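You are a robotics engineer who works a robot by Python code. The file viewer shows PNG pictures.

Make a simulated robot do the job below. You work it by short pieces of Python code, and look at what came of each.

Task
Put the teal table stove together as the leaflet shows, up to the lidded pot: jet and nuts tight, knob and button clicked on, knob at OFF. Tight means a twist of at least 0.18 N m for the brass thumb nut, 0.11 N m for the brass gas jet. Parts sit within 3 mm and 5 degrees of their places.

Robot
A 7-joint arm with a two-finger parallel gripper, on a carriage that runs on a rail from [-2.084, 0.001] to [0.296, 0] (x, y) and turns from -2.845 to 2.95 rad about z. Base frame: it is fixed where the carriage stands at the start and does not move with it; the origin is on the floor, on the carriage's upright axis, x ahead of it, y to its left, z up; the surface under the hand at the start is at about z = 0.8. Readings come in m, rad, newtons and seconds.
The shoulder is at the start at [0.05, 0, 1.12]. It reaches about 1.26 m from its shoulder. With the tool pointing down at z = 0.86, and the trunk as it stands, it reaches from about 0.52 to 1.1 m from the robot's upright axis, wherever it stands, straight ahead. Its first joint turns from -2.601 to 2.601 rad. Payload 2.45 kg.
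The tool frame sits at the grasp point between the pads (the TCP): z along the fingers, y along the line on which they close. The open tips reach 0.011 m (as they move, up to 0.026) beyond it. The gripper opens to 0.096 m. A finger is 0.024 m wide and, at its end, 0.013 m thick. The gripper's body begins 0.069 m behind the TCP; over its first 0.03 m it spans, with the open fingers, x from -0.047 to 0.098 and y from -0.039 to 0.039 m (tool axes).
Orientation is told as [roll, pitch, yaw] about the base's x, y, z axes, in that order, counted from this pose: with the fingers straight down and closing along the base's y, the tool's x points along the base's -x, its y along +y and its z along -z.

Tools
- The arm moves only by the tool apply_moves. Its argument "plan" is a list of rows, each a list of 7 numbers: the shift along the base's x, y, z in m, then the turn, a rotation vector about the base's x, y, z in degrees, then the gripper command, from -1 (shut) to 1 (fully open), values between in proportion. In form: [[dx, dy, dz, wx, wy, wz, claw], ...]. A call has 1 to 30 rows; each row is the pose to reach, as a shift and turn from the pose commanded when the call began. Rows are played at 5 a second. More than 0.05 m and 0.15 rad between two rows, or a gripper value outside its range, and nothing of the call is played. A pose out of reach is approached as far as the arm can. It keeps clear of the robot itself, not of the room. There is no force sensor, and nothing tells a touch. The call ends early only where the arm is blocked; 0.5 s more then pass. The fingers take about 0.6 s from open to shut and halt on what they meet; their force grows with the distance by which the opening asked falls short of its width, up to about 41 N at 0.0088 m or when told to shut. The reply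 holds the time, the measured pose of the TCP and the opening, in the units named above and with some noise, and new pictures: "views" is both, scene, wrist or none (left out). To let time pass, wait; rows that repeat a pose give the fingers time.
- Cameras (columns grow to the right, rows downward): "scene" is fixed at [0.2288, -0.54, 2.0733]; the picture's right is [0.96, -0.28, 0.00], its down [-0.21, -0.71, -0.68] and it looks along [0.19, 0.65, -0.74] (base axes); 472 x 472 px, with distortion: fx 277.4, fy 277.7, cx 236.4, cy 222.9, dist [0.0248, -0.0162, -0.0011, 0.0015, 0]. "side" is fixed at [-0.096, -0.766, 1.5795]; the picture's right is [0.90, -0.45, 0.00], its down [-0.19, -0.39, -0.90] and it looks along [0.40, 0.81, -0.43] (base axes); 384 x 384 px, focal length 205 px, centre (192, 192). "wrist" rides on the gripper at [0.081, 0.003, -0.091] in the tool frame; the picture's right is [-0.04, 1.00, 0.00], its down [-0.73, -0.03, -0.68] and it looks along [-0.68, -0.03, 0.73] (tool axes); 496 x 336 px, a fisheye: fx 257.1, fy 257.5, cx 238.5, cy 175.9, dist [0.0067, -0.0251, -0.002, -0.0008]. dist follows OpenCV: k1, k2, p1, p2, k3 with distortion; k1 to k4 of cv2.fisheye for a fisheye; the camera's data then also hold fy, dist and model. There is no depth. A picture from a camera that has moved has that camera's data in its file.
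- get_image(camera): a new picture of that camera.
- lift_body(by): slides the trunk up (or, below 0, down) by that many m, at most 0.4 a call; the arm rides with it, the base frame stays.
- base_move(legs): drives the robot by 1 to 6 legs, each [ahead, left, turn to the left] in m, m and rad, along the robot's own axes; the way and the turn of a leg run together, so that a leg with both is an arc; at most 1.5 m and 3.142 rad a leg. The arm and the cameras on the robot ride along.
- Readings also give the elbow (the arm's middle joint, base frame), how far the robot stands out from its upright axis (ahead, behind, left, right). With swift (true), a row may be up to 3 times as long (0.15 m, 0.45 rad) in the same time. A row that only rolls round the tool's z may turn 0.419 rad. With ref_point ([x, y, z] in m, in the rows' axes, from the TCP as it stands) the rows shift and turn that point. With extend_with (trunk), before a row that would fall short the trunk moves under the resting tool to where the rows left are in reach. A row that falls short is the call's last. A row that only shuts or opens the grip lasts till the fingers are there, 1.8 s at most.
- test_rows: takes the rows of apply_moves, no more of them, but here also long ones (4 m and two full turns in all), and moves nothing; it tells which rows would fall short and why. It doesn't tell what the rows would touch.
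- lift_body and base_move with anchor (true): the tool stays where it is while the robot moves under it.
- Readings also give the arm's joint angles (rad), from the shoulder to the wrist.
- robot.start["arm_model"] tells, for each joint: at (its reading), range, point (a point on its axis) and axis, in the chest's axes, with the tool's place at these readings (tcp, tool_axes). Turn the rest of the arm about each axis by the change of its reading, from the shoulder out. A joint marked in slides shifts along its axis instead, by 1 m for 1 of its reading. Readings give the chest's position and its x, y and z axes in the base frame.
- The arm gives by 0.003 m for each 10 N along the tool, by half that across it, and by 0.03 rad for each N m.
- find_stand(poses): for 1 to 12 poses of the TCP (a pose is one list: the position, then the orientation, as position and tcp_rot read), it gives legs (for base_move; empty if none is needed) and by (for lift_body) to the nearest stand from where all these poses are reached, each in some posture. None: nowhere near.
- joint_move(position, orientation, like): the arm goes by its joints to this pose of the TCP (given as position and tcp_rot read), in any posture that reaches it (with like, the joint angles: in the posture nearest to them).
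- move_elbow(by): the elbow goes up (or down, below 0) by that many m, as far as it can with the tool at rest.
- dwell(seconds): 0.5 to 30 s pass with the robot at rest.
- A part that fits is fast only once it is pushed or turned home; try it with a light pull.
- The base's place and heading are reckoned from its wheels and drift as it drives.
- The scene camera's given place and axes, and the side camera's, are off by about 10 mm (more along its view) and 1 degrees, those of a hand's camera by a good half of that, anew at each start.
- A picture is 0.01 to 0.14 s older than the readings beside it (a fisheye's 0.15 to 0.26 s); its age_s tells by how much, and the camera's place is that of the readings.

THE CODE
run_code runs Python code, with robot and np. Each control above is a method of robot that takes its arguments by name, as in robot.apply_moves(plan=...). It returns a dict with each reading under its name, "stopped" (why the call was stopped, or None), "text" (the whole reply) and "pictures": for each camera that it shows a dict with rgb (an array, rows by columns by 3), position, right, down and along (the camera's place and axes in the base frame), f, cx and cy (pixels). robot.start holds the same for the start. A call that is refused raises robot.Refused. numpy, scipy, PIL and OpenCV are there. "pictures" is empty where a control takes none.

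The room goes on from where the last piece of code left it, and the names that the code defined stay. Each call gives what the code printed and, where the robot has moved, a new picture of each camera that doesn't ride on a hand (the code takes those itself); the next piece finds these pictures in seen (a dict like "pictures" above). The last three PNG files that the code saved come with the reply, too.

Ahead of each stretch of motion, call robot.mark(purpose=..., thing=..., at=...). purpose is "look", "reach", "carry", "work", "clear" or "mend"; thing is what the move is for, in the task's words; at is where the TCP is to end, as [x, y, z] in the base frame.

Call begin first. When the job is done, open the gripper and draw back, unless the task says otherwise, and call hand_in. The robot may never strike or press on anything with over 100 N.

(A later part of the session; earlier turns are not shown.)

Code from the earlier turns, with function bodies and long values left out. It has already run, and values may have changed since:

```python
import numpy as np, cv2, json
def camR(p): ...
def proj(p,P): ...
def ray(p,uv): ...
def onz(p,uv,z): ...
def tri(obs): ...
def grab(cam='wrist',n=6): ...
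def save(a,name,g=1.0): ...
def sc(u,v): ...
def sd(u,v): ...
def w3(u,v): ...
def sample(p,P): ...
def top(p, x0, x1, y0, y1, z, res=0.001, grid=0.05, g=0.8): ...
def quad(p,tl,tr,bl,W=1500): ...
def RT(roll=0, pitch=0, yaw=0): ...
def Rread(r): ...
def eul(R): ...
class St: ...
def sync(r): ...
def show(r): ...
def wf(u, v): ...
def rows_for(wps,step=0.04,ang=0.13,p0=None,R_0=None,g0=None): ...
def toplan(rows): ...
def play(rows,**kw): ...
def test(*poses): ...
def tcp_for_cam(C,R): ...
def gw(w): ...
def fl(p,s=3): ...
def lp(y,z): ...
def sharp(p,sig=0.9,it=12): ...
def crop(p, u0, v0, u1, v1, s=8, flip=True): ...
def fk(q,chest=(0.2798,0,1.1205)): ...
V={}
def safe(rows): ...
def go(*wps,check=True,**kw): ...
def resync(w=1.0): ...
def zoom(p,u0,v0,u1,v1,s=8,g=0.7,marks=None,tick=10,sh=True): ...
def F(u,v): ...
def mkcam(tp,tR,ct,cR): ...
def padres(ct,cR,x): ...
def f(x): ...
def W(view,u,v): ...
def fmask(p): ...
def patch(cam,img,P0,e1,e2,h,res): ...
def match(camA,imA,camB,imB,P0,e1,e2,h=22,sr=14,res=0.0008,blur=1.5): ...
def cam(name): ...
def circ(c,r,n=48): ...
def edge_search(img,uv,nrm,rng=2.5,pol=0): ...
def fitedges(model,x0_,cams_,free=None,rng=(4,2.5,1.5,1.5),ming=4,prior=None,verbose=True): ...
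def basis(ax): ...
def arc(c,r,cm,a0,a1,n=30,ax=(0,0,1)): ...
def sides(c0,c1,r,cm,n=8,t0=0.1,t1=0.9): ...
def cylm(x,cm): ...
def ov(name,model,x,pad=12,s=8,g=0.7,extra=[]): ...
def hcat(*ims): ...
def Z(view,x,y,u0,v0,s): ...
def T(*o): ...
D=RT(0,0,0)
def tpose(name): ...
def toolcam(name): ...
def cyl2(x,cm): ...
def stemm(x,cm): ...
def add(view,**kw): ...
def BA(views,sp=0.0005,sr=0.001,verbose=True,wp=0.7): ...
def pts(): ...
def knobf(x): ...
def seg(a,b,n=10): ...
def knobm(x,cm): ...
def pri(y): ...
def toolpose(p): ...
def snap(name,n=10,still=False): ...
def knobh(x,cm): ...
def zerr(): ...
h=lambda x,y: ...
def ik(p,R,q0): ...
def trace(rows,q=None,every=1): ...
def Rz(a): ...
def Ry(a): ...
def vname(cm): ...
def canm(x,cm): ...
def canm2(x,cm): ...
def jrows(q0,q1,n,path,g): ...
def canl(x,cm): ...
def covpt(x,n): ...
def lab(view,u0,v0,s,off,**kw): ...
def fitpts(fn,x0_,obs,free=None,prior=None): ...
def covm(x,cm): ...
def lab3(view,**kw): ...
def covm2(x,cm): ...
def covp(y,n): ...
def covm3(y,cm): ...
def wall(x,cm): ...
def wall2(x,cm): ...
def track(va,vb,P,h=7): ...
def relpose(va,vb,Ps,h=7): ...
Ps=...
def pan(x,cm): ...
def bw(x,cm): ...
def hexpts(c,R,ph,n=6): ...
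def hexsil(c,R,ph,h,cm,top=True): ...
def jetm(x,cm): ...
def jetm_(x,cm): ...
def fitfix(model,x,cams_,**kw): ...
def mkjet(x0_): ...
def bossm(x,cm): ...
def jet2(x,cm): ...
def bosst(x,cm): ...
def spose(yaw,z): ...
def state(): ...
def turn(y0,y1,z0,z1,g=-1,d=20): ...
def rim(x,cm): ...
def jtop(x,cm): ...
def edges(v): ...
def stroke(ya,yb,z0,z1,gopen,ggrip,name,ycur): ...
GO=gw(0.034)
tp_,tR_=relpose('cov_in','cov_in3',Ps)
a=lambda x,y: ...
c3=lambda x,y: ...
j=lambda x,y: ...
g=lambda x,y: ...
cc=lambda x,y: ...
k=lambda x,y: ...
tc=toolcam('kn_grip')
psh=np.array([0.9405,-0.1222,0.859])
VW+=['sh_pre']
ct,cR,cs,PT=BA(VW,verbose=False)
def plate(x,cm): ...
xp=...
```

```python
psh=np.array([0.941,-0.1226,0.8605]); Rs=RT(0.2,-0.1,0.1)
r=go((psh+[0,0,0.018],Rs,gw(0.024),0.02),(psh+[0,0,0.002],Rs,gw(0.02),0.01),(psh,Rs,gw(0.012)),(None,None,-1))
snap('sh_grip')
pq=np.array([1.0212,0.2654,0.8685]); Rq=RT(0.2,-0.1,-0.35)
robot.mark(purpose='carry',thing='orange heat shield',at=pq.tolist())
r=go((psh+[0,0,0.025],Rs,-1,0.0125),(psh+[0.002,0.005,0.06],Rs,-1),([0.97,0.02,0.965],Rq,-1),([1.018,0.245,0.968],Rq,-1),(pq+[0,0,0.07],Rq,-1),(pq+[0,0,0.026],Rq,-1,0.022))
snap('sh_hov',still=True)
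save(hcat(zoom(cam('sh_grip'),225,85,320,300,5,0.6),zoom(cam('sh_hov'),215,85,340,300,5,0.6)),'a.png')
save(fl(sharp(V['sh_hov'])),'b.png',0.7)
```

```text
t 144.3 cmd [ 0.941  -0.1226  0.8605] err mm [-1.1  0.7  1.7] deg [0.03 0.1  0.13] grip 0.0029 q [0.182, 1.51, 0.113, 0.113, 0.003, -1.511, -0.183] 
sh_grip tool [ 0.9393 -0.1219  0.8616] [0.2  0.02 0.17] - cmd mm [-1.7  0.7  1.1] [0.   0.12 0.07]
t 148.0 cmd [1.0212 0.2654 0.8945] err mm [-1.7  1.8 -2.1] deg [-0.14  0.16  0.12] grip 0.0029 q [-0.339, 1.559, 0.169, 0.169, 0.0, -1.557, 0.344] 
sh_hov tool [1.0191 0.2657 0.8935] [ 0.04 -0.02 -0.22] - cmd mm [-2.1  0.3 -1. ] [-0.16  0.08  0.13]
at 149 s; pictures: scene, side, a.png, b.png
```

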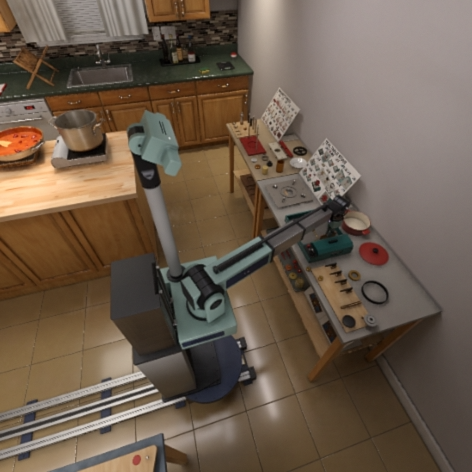

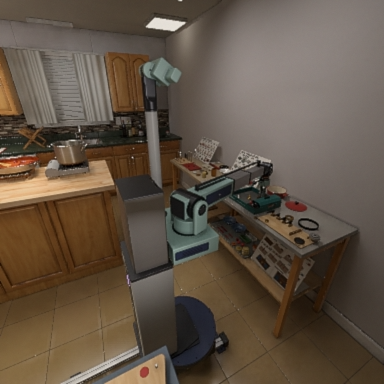

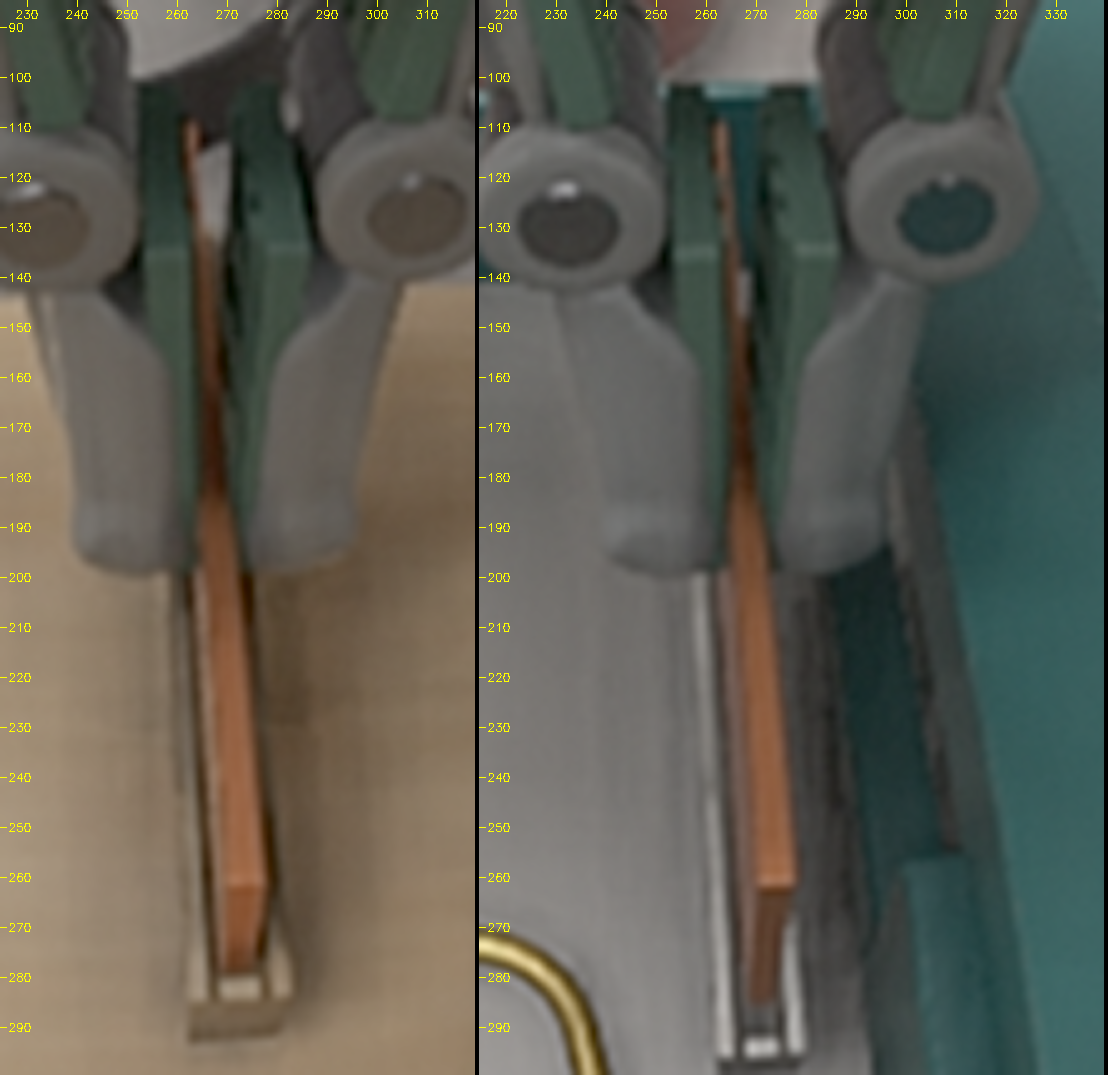

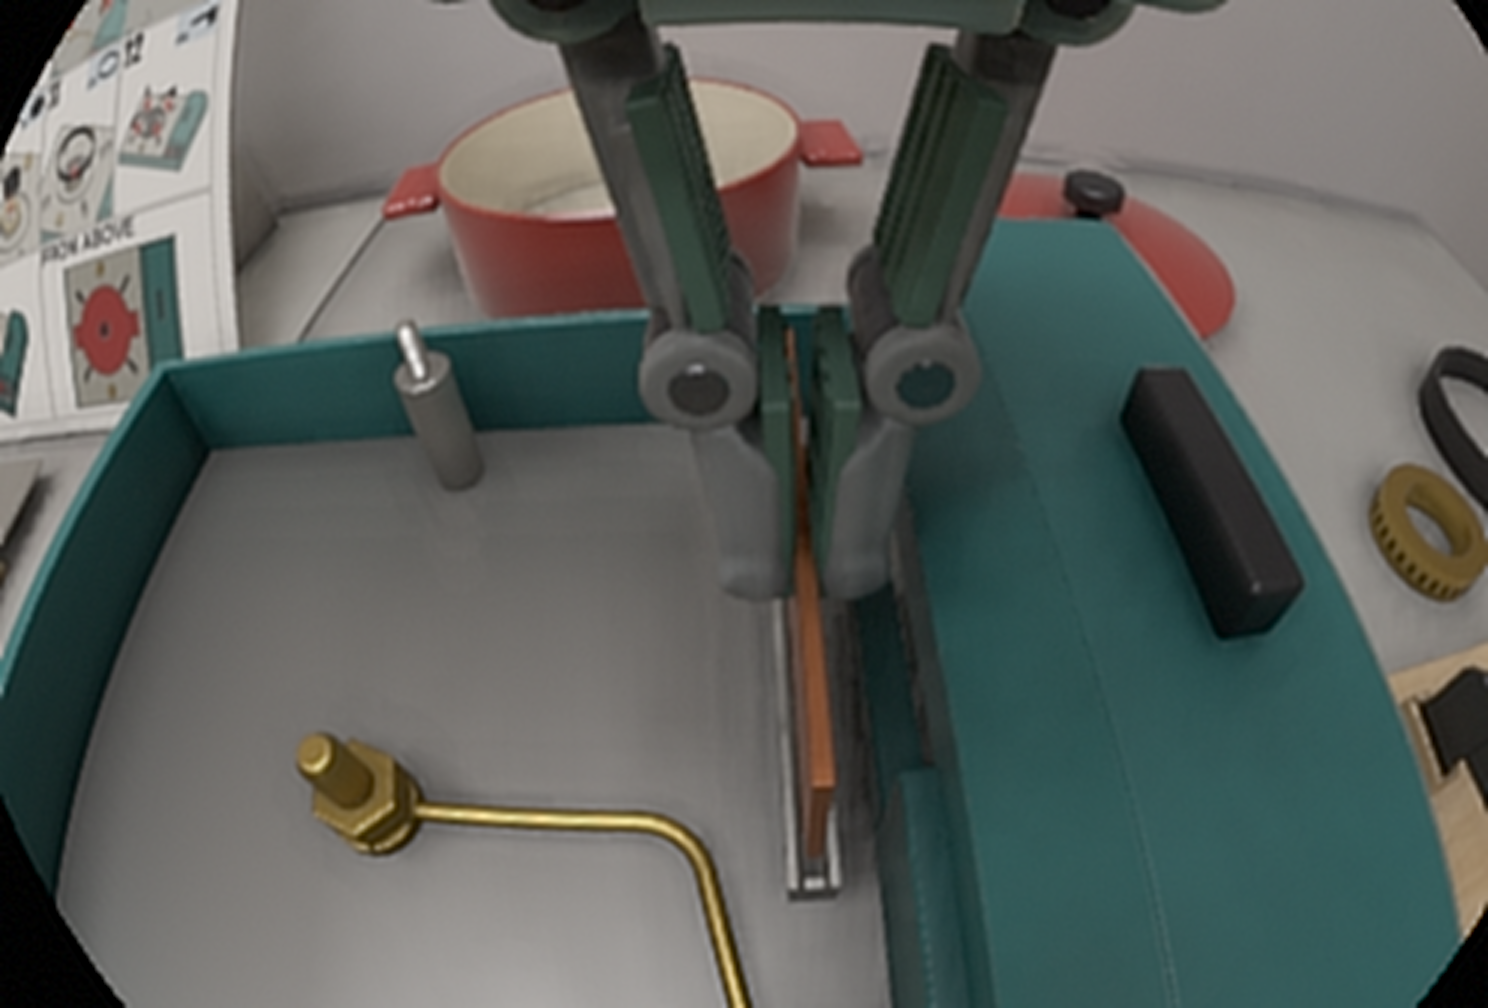

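```python
cg=cam('sh_grip'); ch=cam('sh_hov'); tg,_=tpose('sh_grip'); th,_=tpose('sh_hov'); dz=th[2]-tg[2]
print('grip: plate front top',onz(cg,F(273.5,261.6),0.8458),'rear top',onz(cg,F(262.8,108.7),0.8458),'holder stop inner',onz(cg,F(272.5,280.2),0.8253),'holder stop centre',onz(cg,F(272.5,282.5),0.8253))
print('hov: plate front top',onz(ch,F(274,261.6),0.8458+dz),'front bottom',onz(ch,F(271,285.6),0.806+dz),'rear top',onz(ch,F(262.8,108.7),0.8458+dz))
print('slot stop inner',onz(ch,F(271.2,292.0),0.8263),'centre',onz(ch,F(271.2,294.0),0.8263),'rails',onz(ch,F(263.8,294),0.8263),onz(ch,F(278.3,294),0.8263),onz(ch,F(258.6,201),0.8263))
print('stud',onz(ch,wf(405,327),PT['rearstud'][2]),PT['rearstud'])
```

```text
grip: plate front top [ 0.8901 -0.1217  0.8458] rear top [ 0.9912 -0.1231  0.8458] holder stop inner [ 0.8881 -0.122   0.8253] holder stop centre [ 0.8869 -0.122   0.8253]
hov: plate front top [0.9699 0.266  0.8777] front bottom [0.9703 0.2655 0.8379] rear top [1.071  0.2641 0.8777]
slot stop inner [0.9694 0.265  0.8263] centre [0.9682 0.265  0.8263] rails [0.9685 0.2693 0.8263] [0.9679 0.261  0.8263] [1.0341 0.2688 0.8263]
stud [1.095  0.3643 0.8685] [1.0949 0.3638 0.8685]
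at 149 s; pictures: none, as the robot has not moved
```

```python
p2=np.array([1.0222,0.2650,0]); Rq=RT(0.2,-0.1,-0.45)
r=go((p2+[0,0,0.886],Rq,-1,0.009),(p2+[0,0,0.8675],Rq,-1,0.004)); state()
snap('sh_in'); save(zoom(cam('sh_in'),215,85,340,300,5,0.6),'a.png')
```

```text
t 150.1 cmd [1.0222 0.265  0.8675] err mm [-2.2  0.4  0.7] deg [-0.14  0.16  0.22] grip 0.0029 q [-0.335, 1.525, 0.171, 0.171, 0.0, -1.525, 0.34] 
   z 0.8675  dxyz [-1.1 -0.7  0. ] lag deg [-0.18  0.12  0.18] q7 0.34
sh_in tool [1.0212 0.2651 0.8675] [ 0.04  0.04 -0.26] - cmd mm [-1.   0.1  0. ] [-0.15  0.14  0.19]
at 150 s; pictures: scene, side, a.png
```

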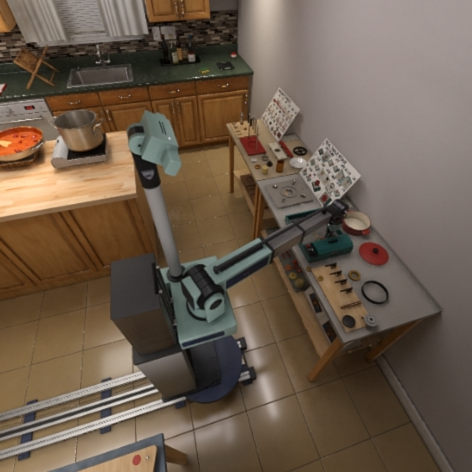

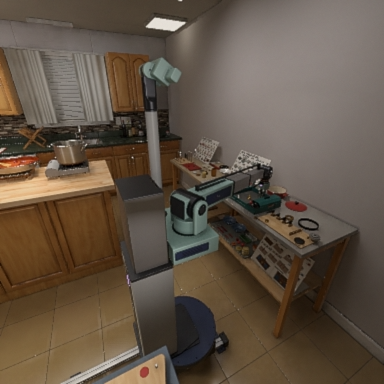

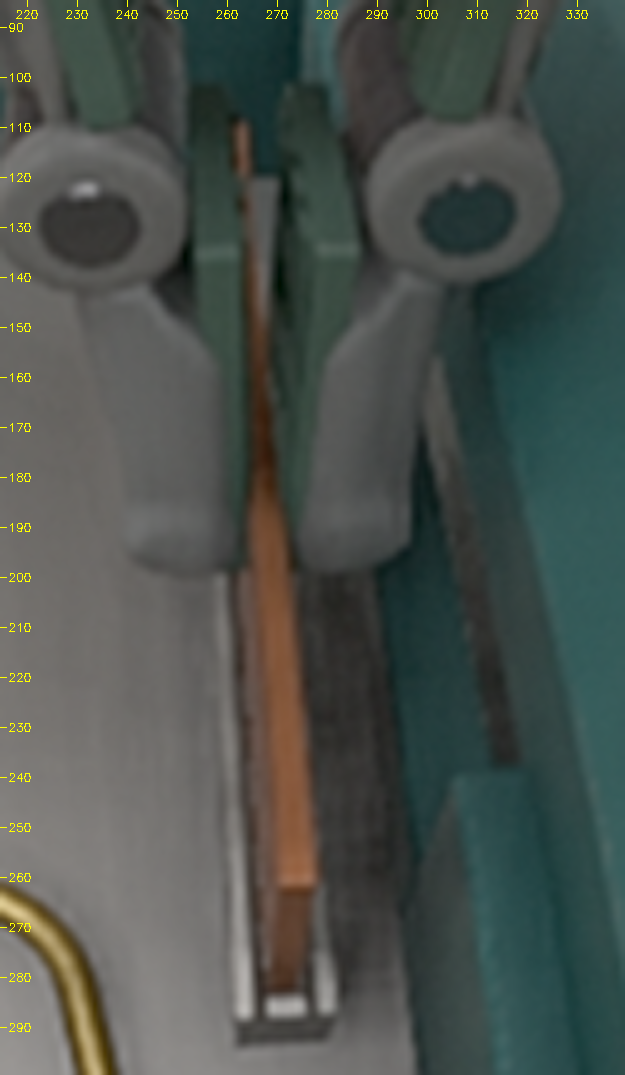

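```python
r=go((p2+[0,0,0.8645],Rq,-1,0.002)); state()
save(np.vstack([hcat(zoom(cam('sh_pre'),325,125,415,210,8,0.65),zoom(cam('btn_grip'),385,40,475,115,8,0.65))[:680,:1440],hcat(zoom(cam('C'),355,90,445,165,8,0.65),zoom(cam('kn_hov'),245,45,335,100,8,0.65))[:600,:1440]]),'a.png')
save(hcat(zoom(cam('can_pre'),10,5,85,90,9,0.65),zoom(cam('W2'),305,40,375,120,9,0.65)),'b.png')
```

```text
t 150.6 cmd [1.0222 0.265  0.8645] err mm [-2.2  0.4  3.7] deg [-0.14  0.16  0.22] grip 0.0029 q [-0.337, 1.525, 0.171, 0.171, 0.0, -1.525, 0.342] 
   z 0.8675  dxyz [-1.4  0.2  3. ] lag deg [-0.18  0.12  0.18] q7 0.342
at 151 s; pictures: scene, side, a.png, b.png
```

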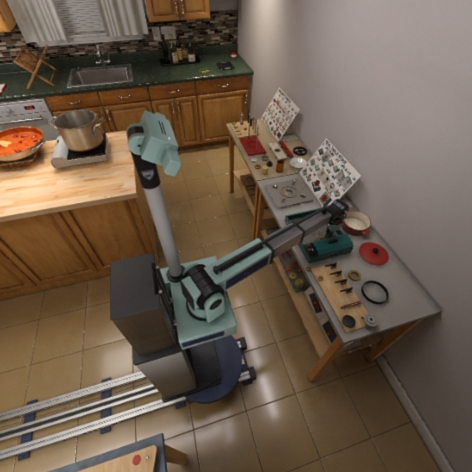

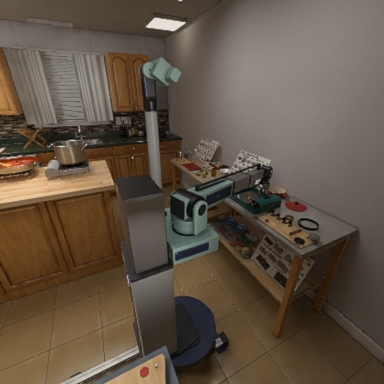

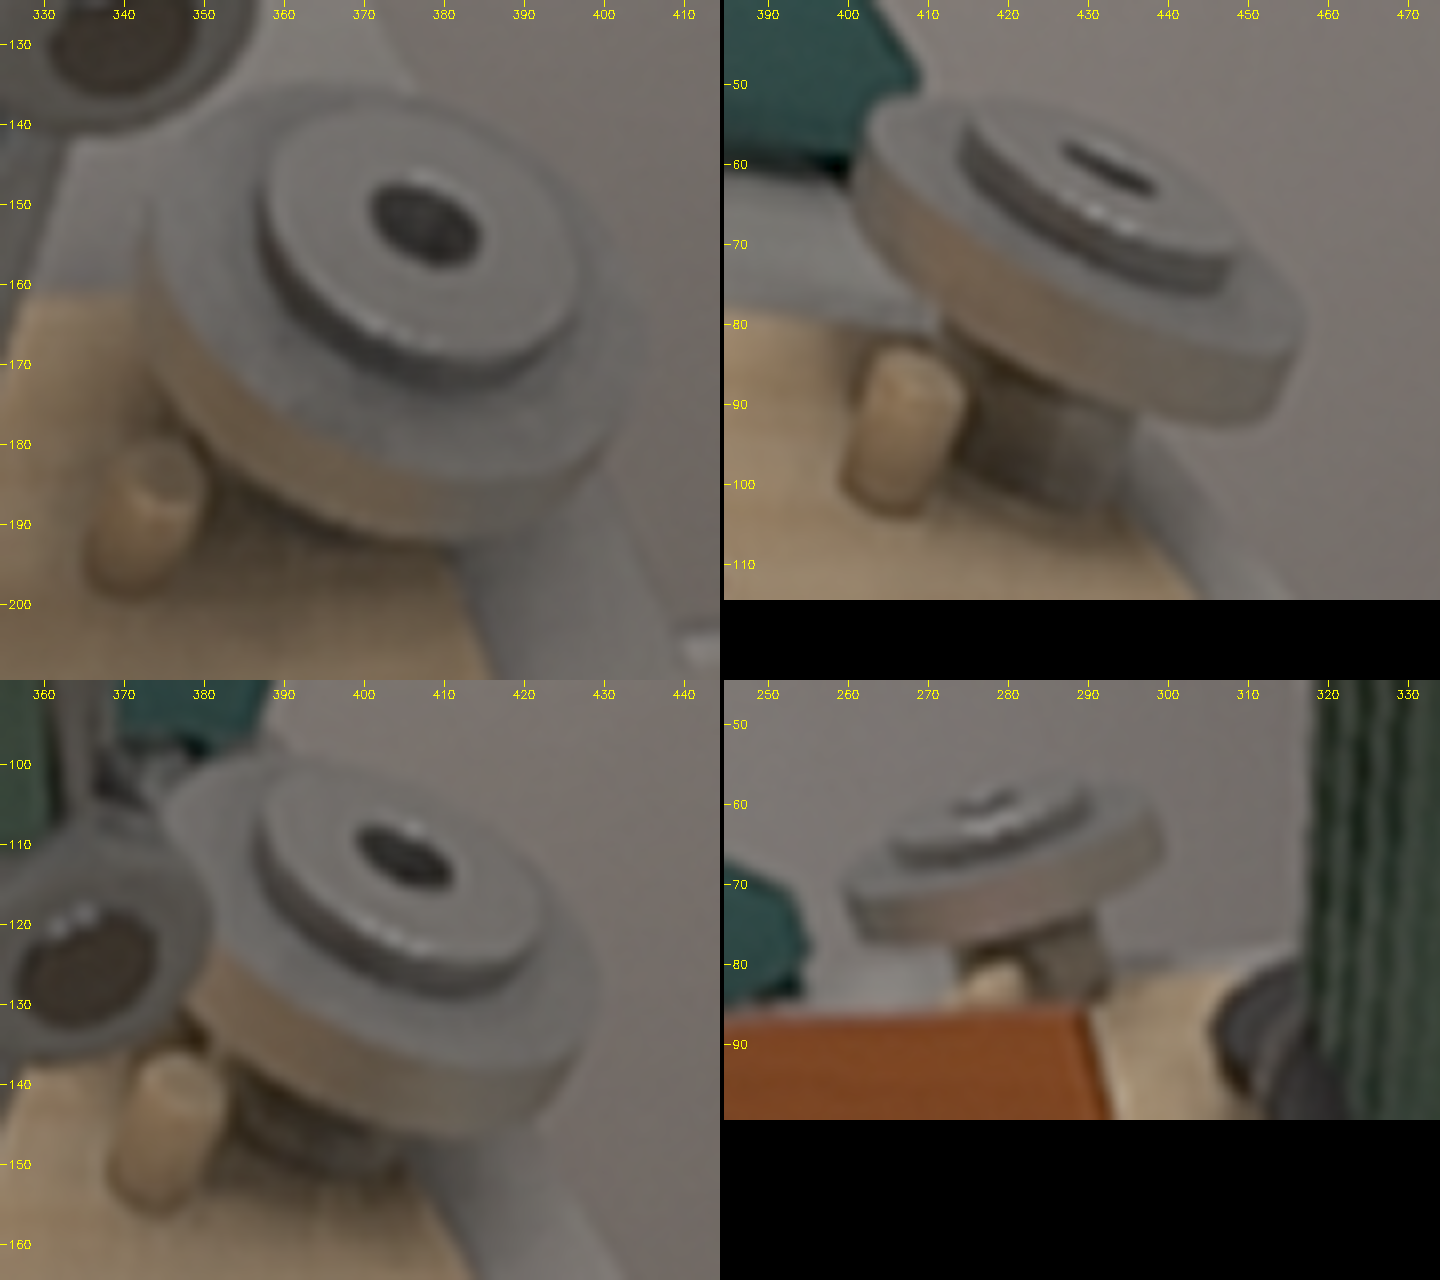

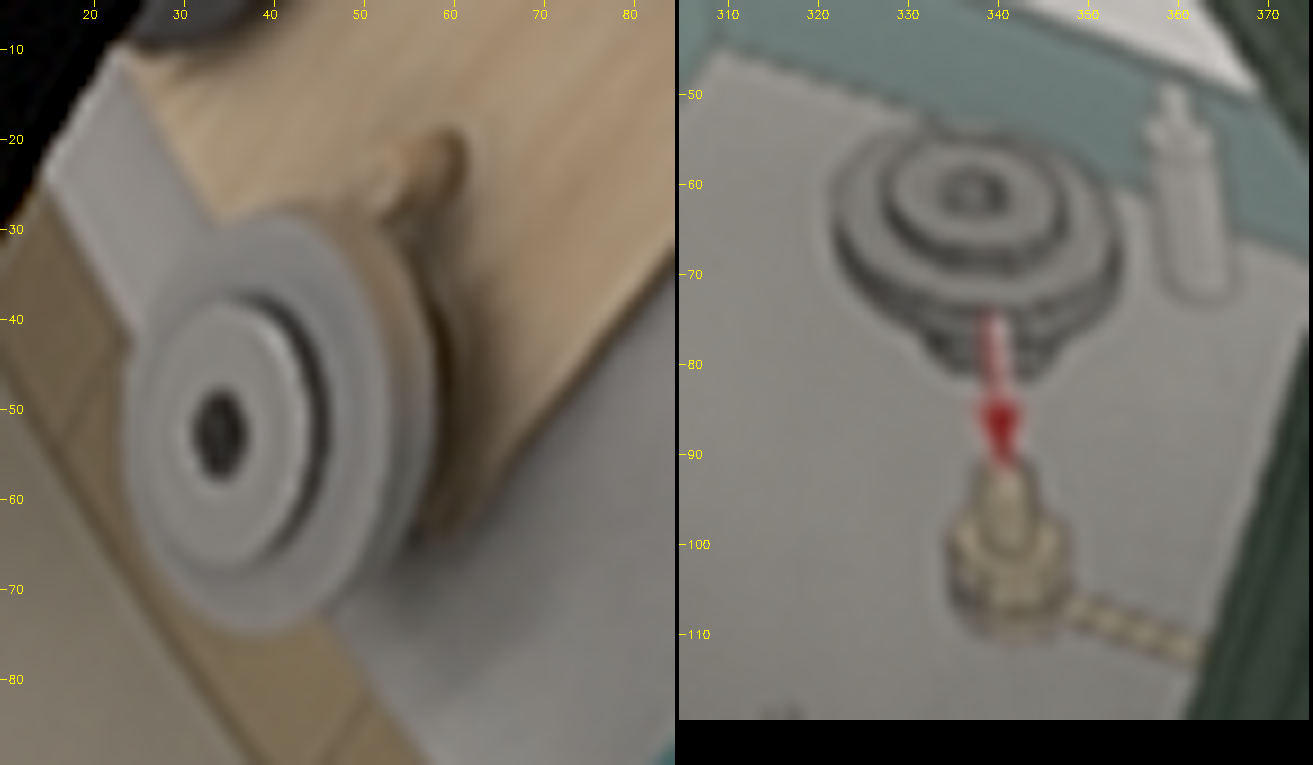

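```python
T(('sh_pre',F(377.6,152.7)),('btn_grip',F(432.7,60.5)),('C',F(405,111.7)),('can_pre',F(34,52.7)),('kn_hov',F(277,60)))
def burn(x,cm):
    c=lambda z:np.array([x[0],x[1],z]); zt,rh,rb,zd,rd,zb=x[2:8]; nm=vname(cm)
    if nm=='kn_hov': return [arc(c(zb),rd,cm,-70,70),arc(c(zd),rb,cm,-60,60)]
    L=[arc(c(zd),rb,cm,-60,60),arc(c(zb),rd,cm,-55,55)]
    if nm!='btn_grip': L+=[(arc(c(zt),rh,cm,-180,180,30),0)]
    else: L+=[arc(c(zd),rd,cm,-60,60)]
    if nm=='can_pre': L+=[arc(c(zd),rd,cm,110,250)]
    return L
BV=['sh_pre','btn_grip','C','can_pre','kn_hov']
xbu=fitedges(burn,[0.985,-0.2205,0.846,0.0062,0.018,0.84,0.029,0.829],[cam(v) for v in BV],rng=(5,4,2.5,1.5,1.5),ming=2.5)
save(hcat(*[ov(v,burn,xbu,s=5) for v in BV[:4]]),'a.png')
```

```text
[ 0.9742 -0.2188  0.845 ] [[-0.6, 0.8], [0.4, -0.2], [-0.3, -0.2], [-0.3, 0.4], [0.0, 0.1]]
fit [ 0.9825 -0.2265  0.8449  0.0073  0.0265  0.8438  0.0268  0.8235] med res px 0.45 n 384
at 151 s; pictures: a.png
```

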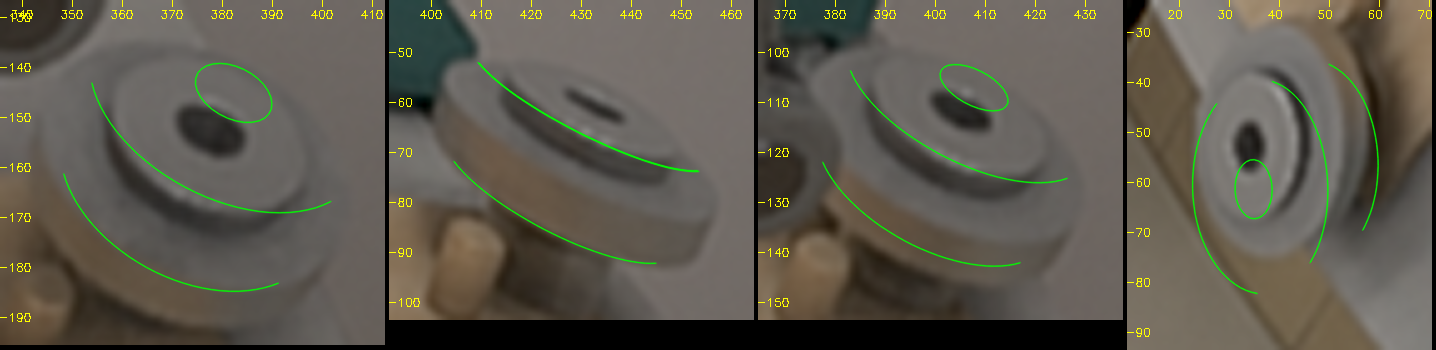

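```python
def burn(x,cm):
    ax=np.array([x[8],x[9],1.]); c=lambda z:np.array([x[0],x[1],x[2]])+ax*(z-x[2]); zt,rh,rb,zd,rd,zb=x[2:8]; nm=vname(cm)
    A_=lambda *a:arc(*a,ax=ax)
    if nm=='kn_hov': return [A_(c(zb),rd,cm,-70,70),A_(c(zd),rb,cm,-60,60)]
    L=[A_(c(zd),rb,cm,-60,60),A_(c(zb),rd,cm,-55,55)]
    if nm!='btn_grip': L+=[A_(c(zt),rh,cm,-180,180,30)]
    else: L+=[A_(c(zd),rd,cm,-60,60)]
    if nm=='can_pre': L+=[A_(c(zd),rd,cm,110,250)]
    return L
xbu=fitedges(burn,[0.9742,-0.2188,0.845,0.006,0.0175,0.839,0.028,0.829,0,0],[cam(v) for v in BV],rng=(2.5,1.5,1.5),ming=2.5)
save(hcat(*[ov(v,burn,xbu,s=5) for v in BV[:4]]),'a.png')
```

```text
fit [ 0.974  -0.2187  0.8448  0.006   0.0187  0.8399  0.0296  0.83   -0.0266  0.0143] med res px 0.22 n 443
at 151 s; pictures: a.png
```

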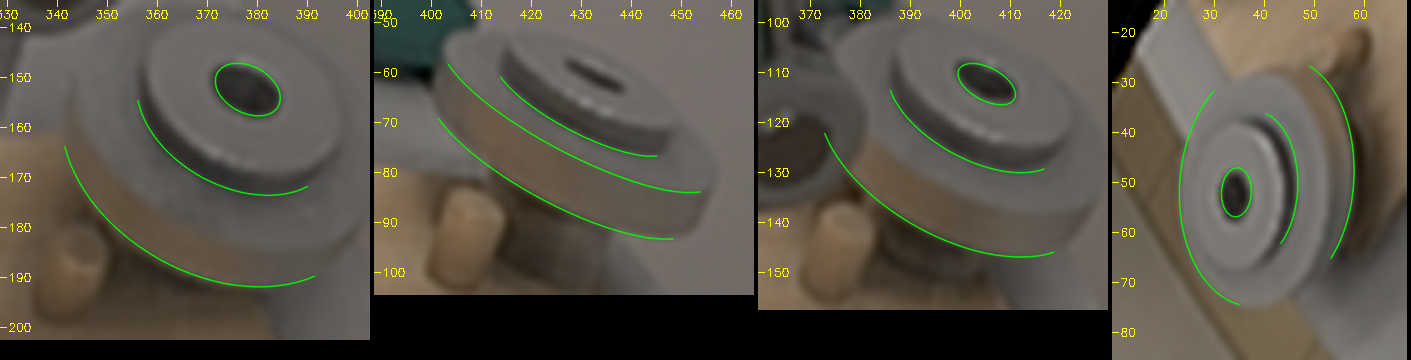

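```python
robot.mark(purpose='clear',thing='orange heat shield',at=[1.022,0.265,0.93])
r=go((p2+[0,0,0.868],Rq,-1),(None,None,gw(0.009)),(p2+[0,0,0.90],Rq,gw(0.009),0.016))
snap('sh_done')
pb=np.array([0.9742,-0.2188,0.851])
robot.mark(purpose='reach',thing='burner',at=pb.tolist())
r=go((p2+[-0.003,-0.01,0.945],D,gw(0.012)),([0.985,-0.15,0.935],D,gw(0.075)),(pb+[0,0,0.04],D,gw(0.078)),(pb+[0,0,0.02],D,gw(0.078),0.01))
snap('bu_pre',still=True)
def burn2(x,cm):
    c=lambda z:np.array([x[0],x[1],z]); zt,rh,rb,zd,rd,zb=x[2:8]
    return [arc(c(zd),rb,cm,-50,50),arc(c(zb),rd,cm,-45,45),arc(c(zt),rh,cm,-180,180,30)]
xb2=fitedges(burn2,xbu,[cam('bu_pre')],free=[0,1],rng=(4,2.5,1.5),ming=2.5)
save(hcat(zoom(cam('sh_done'),215,120,340,320,4,0.6),ov('bu_pre',burn2,xb2,s=6,pad=30)),'a.png')
```

```text
t 151.9 cmd [1.0222 0.265  0.9   ] err mm [-1.1  1.   0.2] deg [-0.03  0.16  0.22] grip 0.0101 q [-0.335, 1.567, 0.171, 0.171, 0.002, -1.566, 0.34] 
sh_done tool [1.022  0.2653 0.9007] [ 0.11  0.02 -0.24] - cmd mm [-0.2  0.3  0.7] [-0.09  0.12  0.21]
t 156.2 cmd [ 0.9742 -0.2188  0.871 ] err mm [-0.4 -0.1 -0.7] deg [-0.29 -0.    0.23] grip 0.0786 q [0.3, 1.525, 0.141, 0.141, -0.003, -1.524, -0.302] 
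bu_pre tool [ 0.9737 -0.2186  0.8701] [-0.2  -0.05  0.16] - cmd mm [-0.5  0.2 -0.9] [-0.2  -0.05  0.16]
fit [ 0.9746 -0.2192  0.8448  0.006   0.0187  0.8399  0.0296  0.83   -0.0266  0.0143] med res px 0.21 n 90
at 157 s; pictures: scene, side, a.png
```

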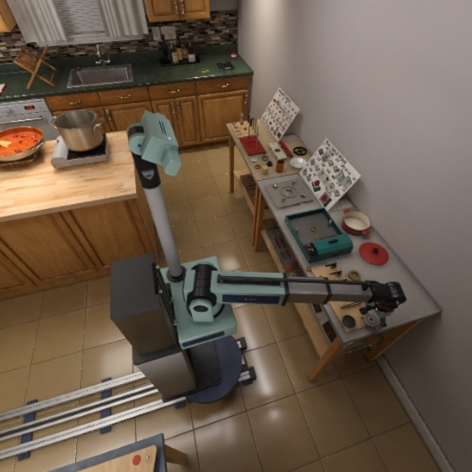

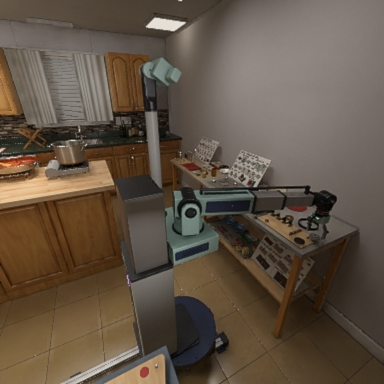

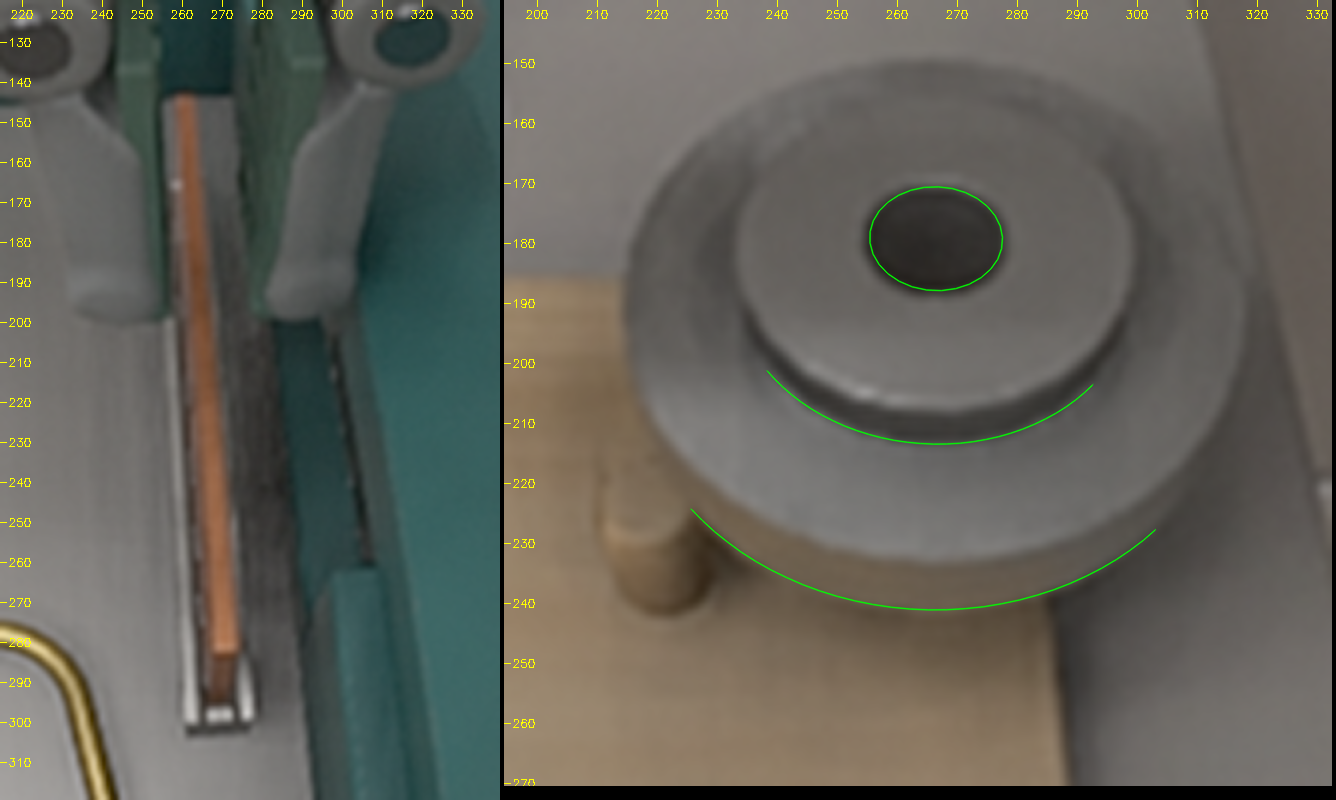

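```python
pb=np.array([0.9748,-0.2193,0.8515]); Rb=RT(0.2,0,0)
r=go((pb+[0,0,0.003],Rb,gw(0.076),0.01),(pb,Rb,gw(0.068)),(None,None,-1))
snap('bu_grip')
pq=np.array([0.9868,0.3642,0.8725])
robot.mark(purpose='carry',thing='burner',at=pq.tolist())
r=go((pb+[0,0,0.04],Rb,-1,0.02),([0.975,-0.16,0.935],Rb,-1),([0.98,0.08,0.965],Rb,-1),([0.985,0.29,0.962],Rb,-1),(pq+[0,0,0.06],Rb,-1),(pq+[0,0,0.04],Rb,-1,0.02))
snap('bu_hov',still=True)
save(hcat(zoom(cam('bu_grip'),195,115,345,250,5,0.6),zoom(cam('bu_hov'),195,115,345,260,5,0.6)),'a.png')
save(fl(sharp(V['bu_hov'])),'b.png',0.7)
```

```text
t 158.6 cmd [ 0.9748 -0.2193  0.8515] err mm [-0.8  0.3 -0.1] deg [-0.2  -0.29  0.17] grip 0.0562 q [0.302, 1.501, 0.141, 0.141, 0.0, -1.497, -0.304] 
bu_grip tool [ 0.9735 -0.2191  0.8514] [-0.03 -0.2   0.16] - cmd mm [-1.3  0.2 -0.1] [-0.23 -0.2   0.16]
t 163.1 cmd [0.9868 0.3642 0.9125] err mm [ 0.1 -0.8 -1.5] deg [-0.2  -0.17  0.17] grip 0.0562 q [-0.466, 1.581, 0.175, 0.175, -0.002, -1.578, 0.464] 
bu_hov tool [0.988  0.364  0.9108] [-0.01 -0.2   0.14] - cmd mm [ 1.2 -0.2 -1.7] [-0.21 -0.2   0.14]
at 164 s; pictures: scene, side, a.png, b.png
```

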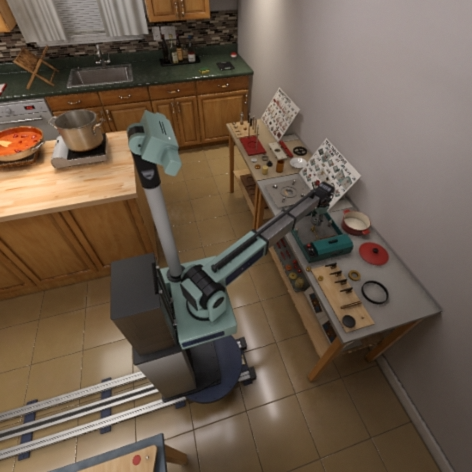

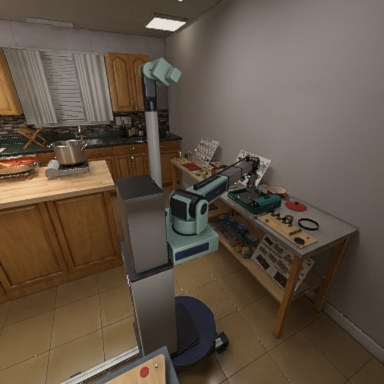

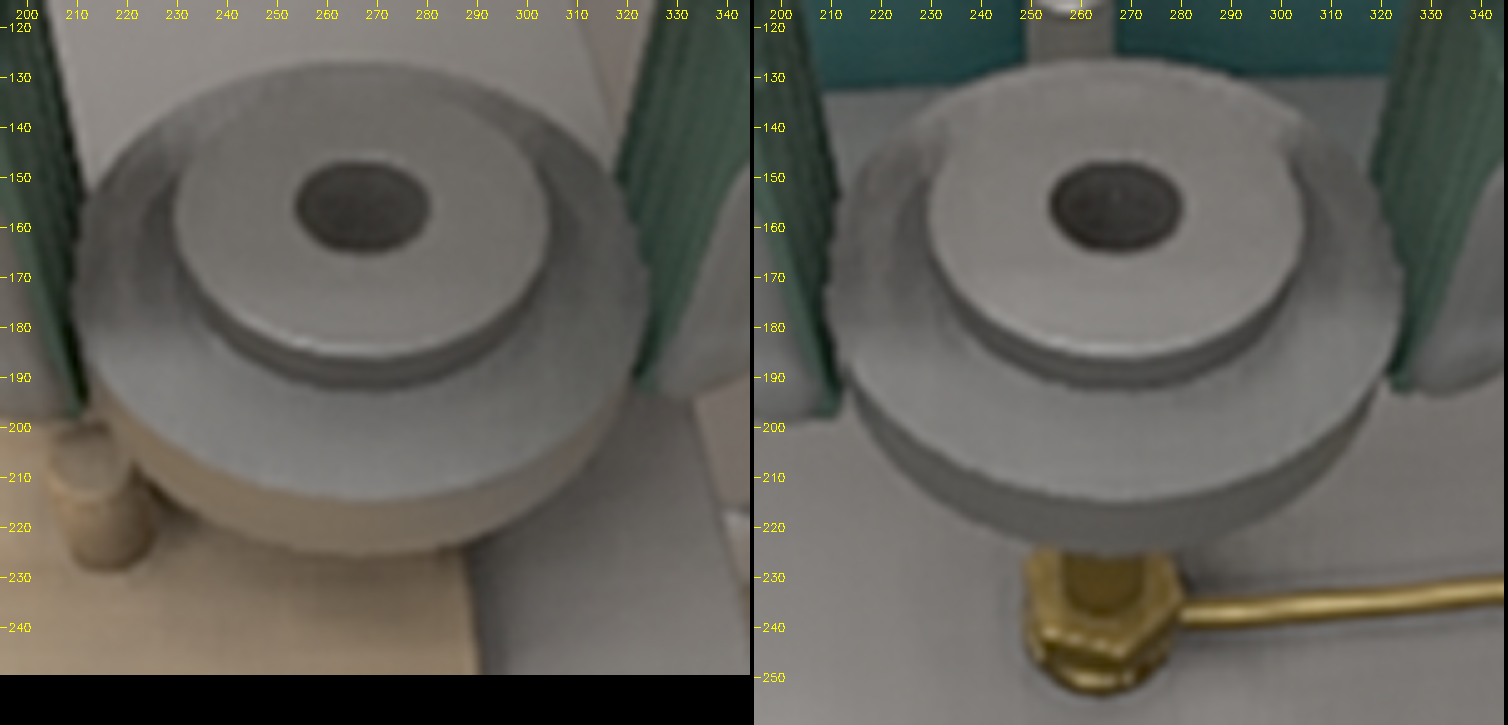

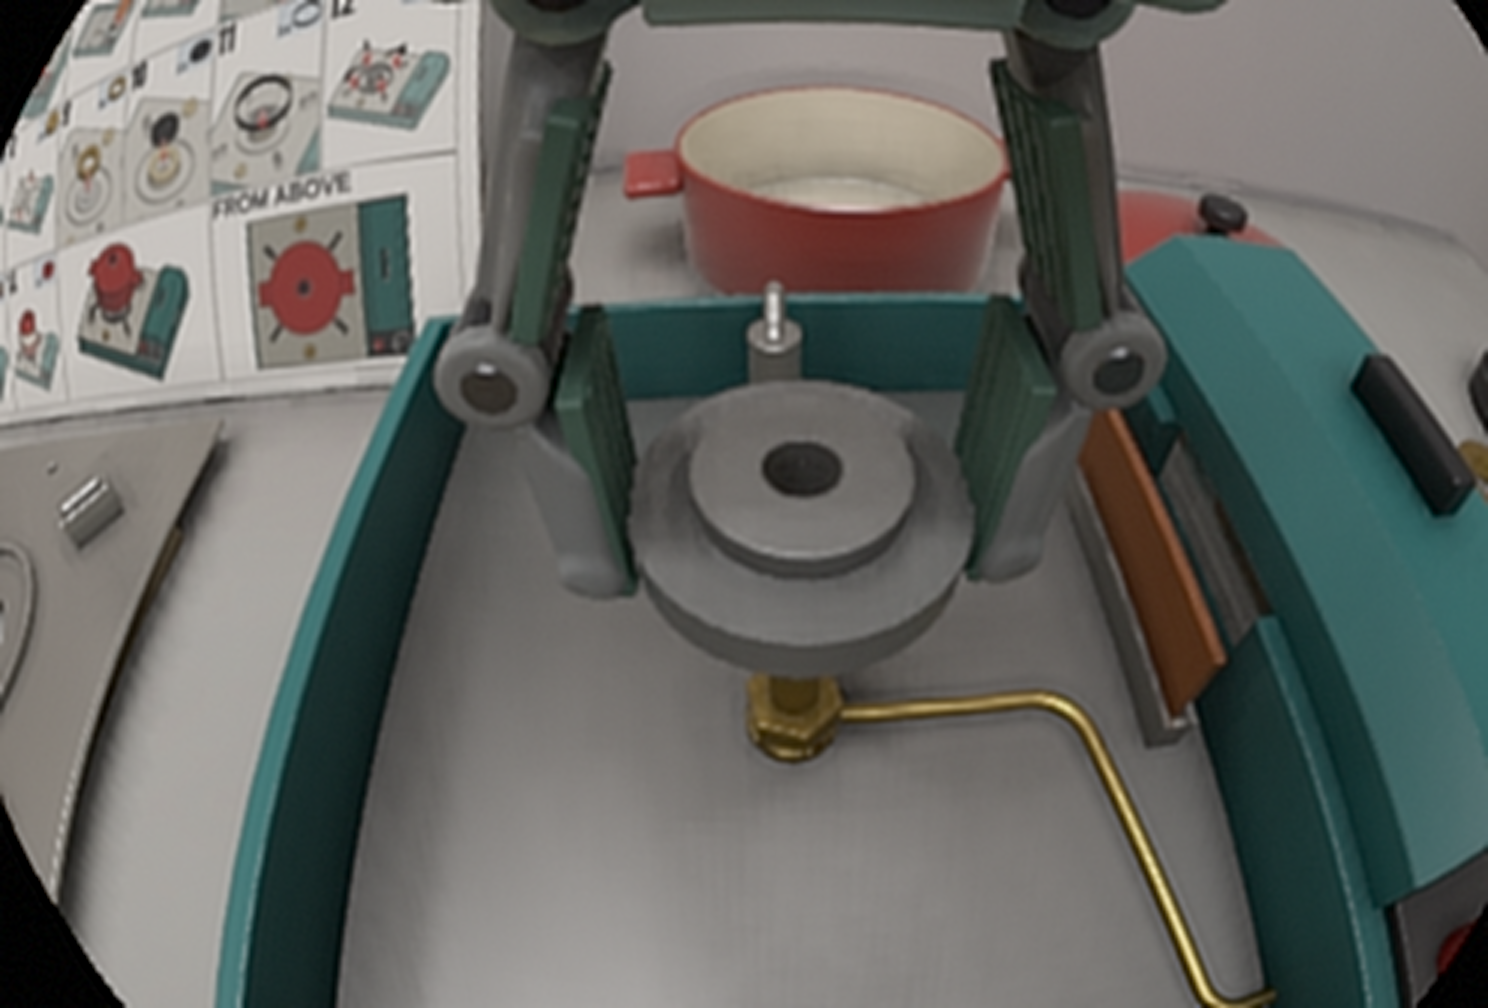

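```python
add('bu_hov',rearstud=(773,288),lidknob=(1224,208),trayhole=(53,468),traycorner=(220,424),bodyRL=(430,320))
add('sh_hov',rearstud=(405,326),lidknob=(1096,184),bodyRL=(163,362))
VW+=['bu_hov','sh_hov']; ct,cR,cs,PT=BA(VW,verbose=False); print(ct,tpose('bu_hov')[0],PT['boss'])
def burn3(x,cm):
    c=lambda z:np.array([x[0],x[1],z+x[8]]); zt,rh,rb,zd,rd,zb=x[2:8]
    return [arc(c(zd),rb,cm,-50,50),arc(c(zb),rd,cm,-50,50),arc(c(zt),rh,cm,-180,180,30),arc(c(zd),rd,cm,130,230),arc(c(zd),rd,cm,-50,50)]
x=np.r_[xb2[:8],0]; x=fitedges(burn3,x,[cam('bu_grip'),cam('bu_pre')],free=[0,1,2,3,4,5,6,7],rng=(2.5,1.5,1.5),ming=2)
xg=fitedges(burn3,x,[cam('bu_grip')],free=[0,1],rng=(1.5,1.5),ming=2)
tg,Rg=tpose('bu_grip'); th,Rh=tpose('bu_hov'); bt=Rg.T@(np.array([xg[0],xg[1],0.806])-tg); print('tube end in tool',bt,'now',th+Rh@bt)
x2=xg.copy(); x2[:2]=th[:2]; x2[8]=th[2]-tg[2]; x2=fitedges(burn3,x2,[cam('bu_hov')],free=[0,1],rng=(2.5,1.5,1.5),ming=2)
def bossr(x,cm): return [arc(np.array(x[:3]),x[3],cm,-60,60,20)]
xr=fitedges(bossr,[0.9867,0.3642,0.8135,0.0118],[cam(v) for v in('A','jet_hov','cov_hov','btn_in')],free=[2,3],rng=(2,1.5))
xr2=fitedges(bossr,xr,[cam('bu_hov')],free=[0,1],rng=(2,1.5))
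def jtop(x,cm): return [arc(np.array(x[:3]),x[3],cm,-180,180,24)]
print('jet top',T(('jet_done',F(264.7,186.2)),W('sh_hov',315,753)))
save(ov('bu_hov',burn3,x2,s=6,extra=bossr(xr,cam('bu_hov'))+[circ([0.9867,0.3642,0.828],0.0055)]),'a.png')
```

```text
[ 0.0854  0.008  -0.083 ] [0.9877 0.364  0.9105] [0.9868 0.3642 0.8178]
fit [ 0.9773 -0.2195  0.8412  0.0067  0.0185  0.835   0.0302  0.8245  0.    ] med res px 0.18 n 300
fit [ 0.9772 -0.2196  0.8412  0.0067  0.0185  0.835   0.0302  0.8245  0.    ] med res px 0.15 n 150
tube end in tool [-0.0036 -0.0005  0.0455] now [0.9914 0.3635 0.8651]
fit [0.9863 0.3642 0.8412 0.0067 0.0185 0.835  0.0302 0.8245 0.0591] med res px 0.26 n 108
fit [0.9867 0.3642 0.8129 0.0119] med res px 0.16 n 80
fit [0.987  0.3642 0.8129 0.0119] med res px 0.12 n 20
[0.9858 0.363  0.8468] [[-0.7, -0.5], [-0.0, 0.8]]
jet top [0.9858 0.363  0.8468]
at 164 s; pictures: a.png
```

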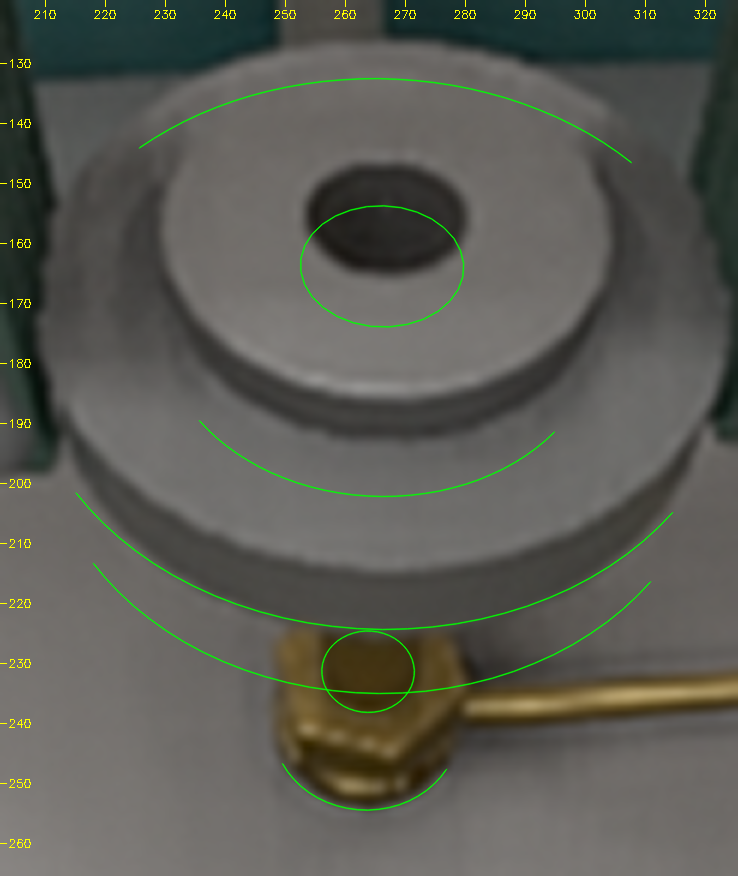

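```python
x=np.r_[0.9744,-0.219,0.8448,0.0064,0.018,0.8395,0.029,0.8295,0]
xg=fitedges(burn3,x,[cam('bu_grip')],free=[0,1,3,4,5,6,7],rng=(2.5,1.5,1.5),ming=2)
bt=Rg.T@(np.array([xg[0],xg[1],0.806])-tg); b=th+Rh@bt; print('tube end in tool',bt,'now',b)
x2=xg.copy(); x2[:2]=b[:2]; x2[8]=th[2]-tg[2]; x2=fitedges(burn3,x2,[cam('bu_hov')],free=[0,1],rng=(2.5,1.5,1.5),ming=2)
save(hcat(ov('bu_grip',burn3,xg,s=6),ov('bu_hov',burn3,x2,s=6,extra=bossr(xr,cam('bu_hov'))+[circ([0.9867,0.3642,0.828],0.0055)])),'a.png')
```

```text
fit [ 0.9739 -0.2193  0.8448  0.0065  0.0179  0.8388  0.0292  0.8287  0.    ] med res px 0.12 n 150
tube end in tool [-0.0002 -0.0002  0.0454] now [0.9881 0.3638 0.8651]
fit [0.9882 0.3638 0.8448 0.0065 0.0179 0.8388 0.0292 0.8287 0.0591] med res px 0.15 n 149
at 164 s; pictures: a.png
```

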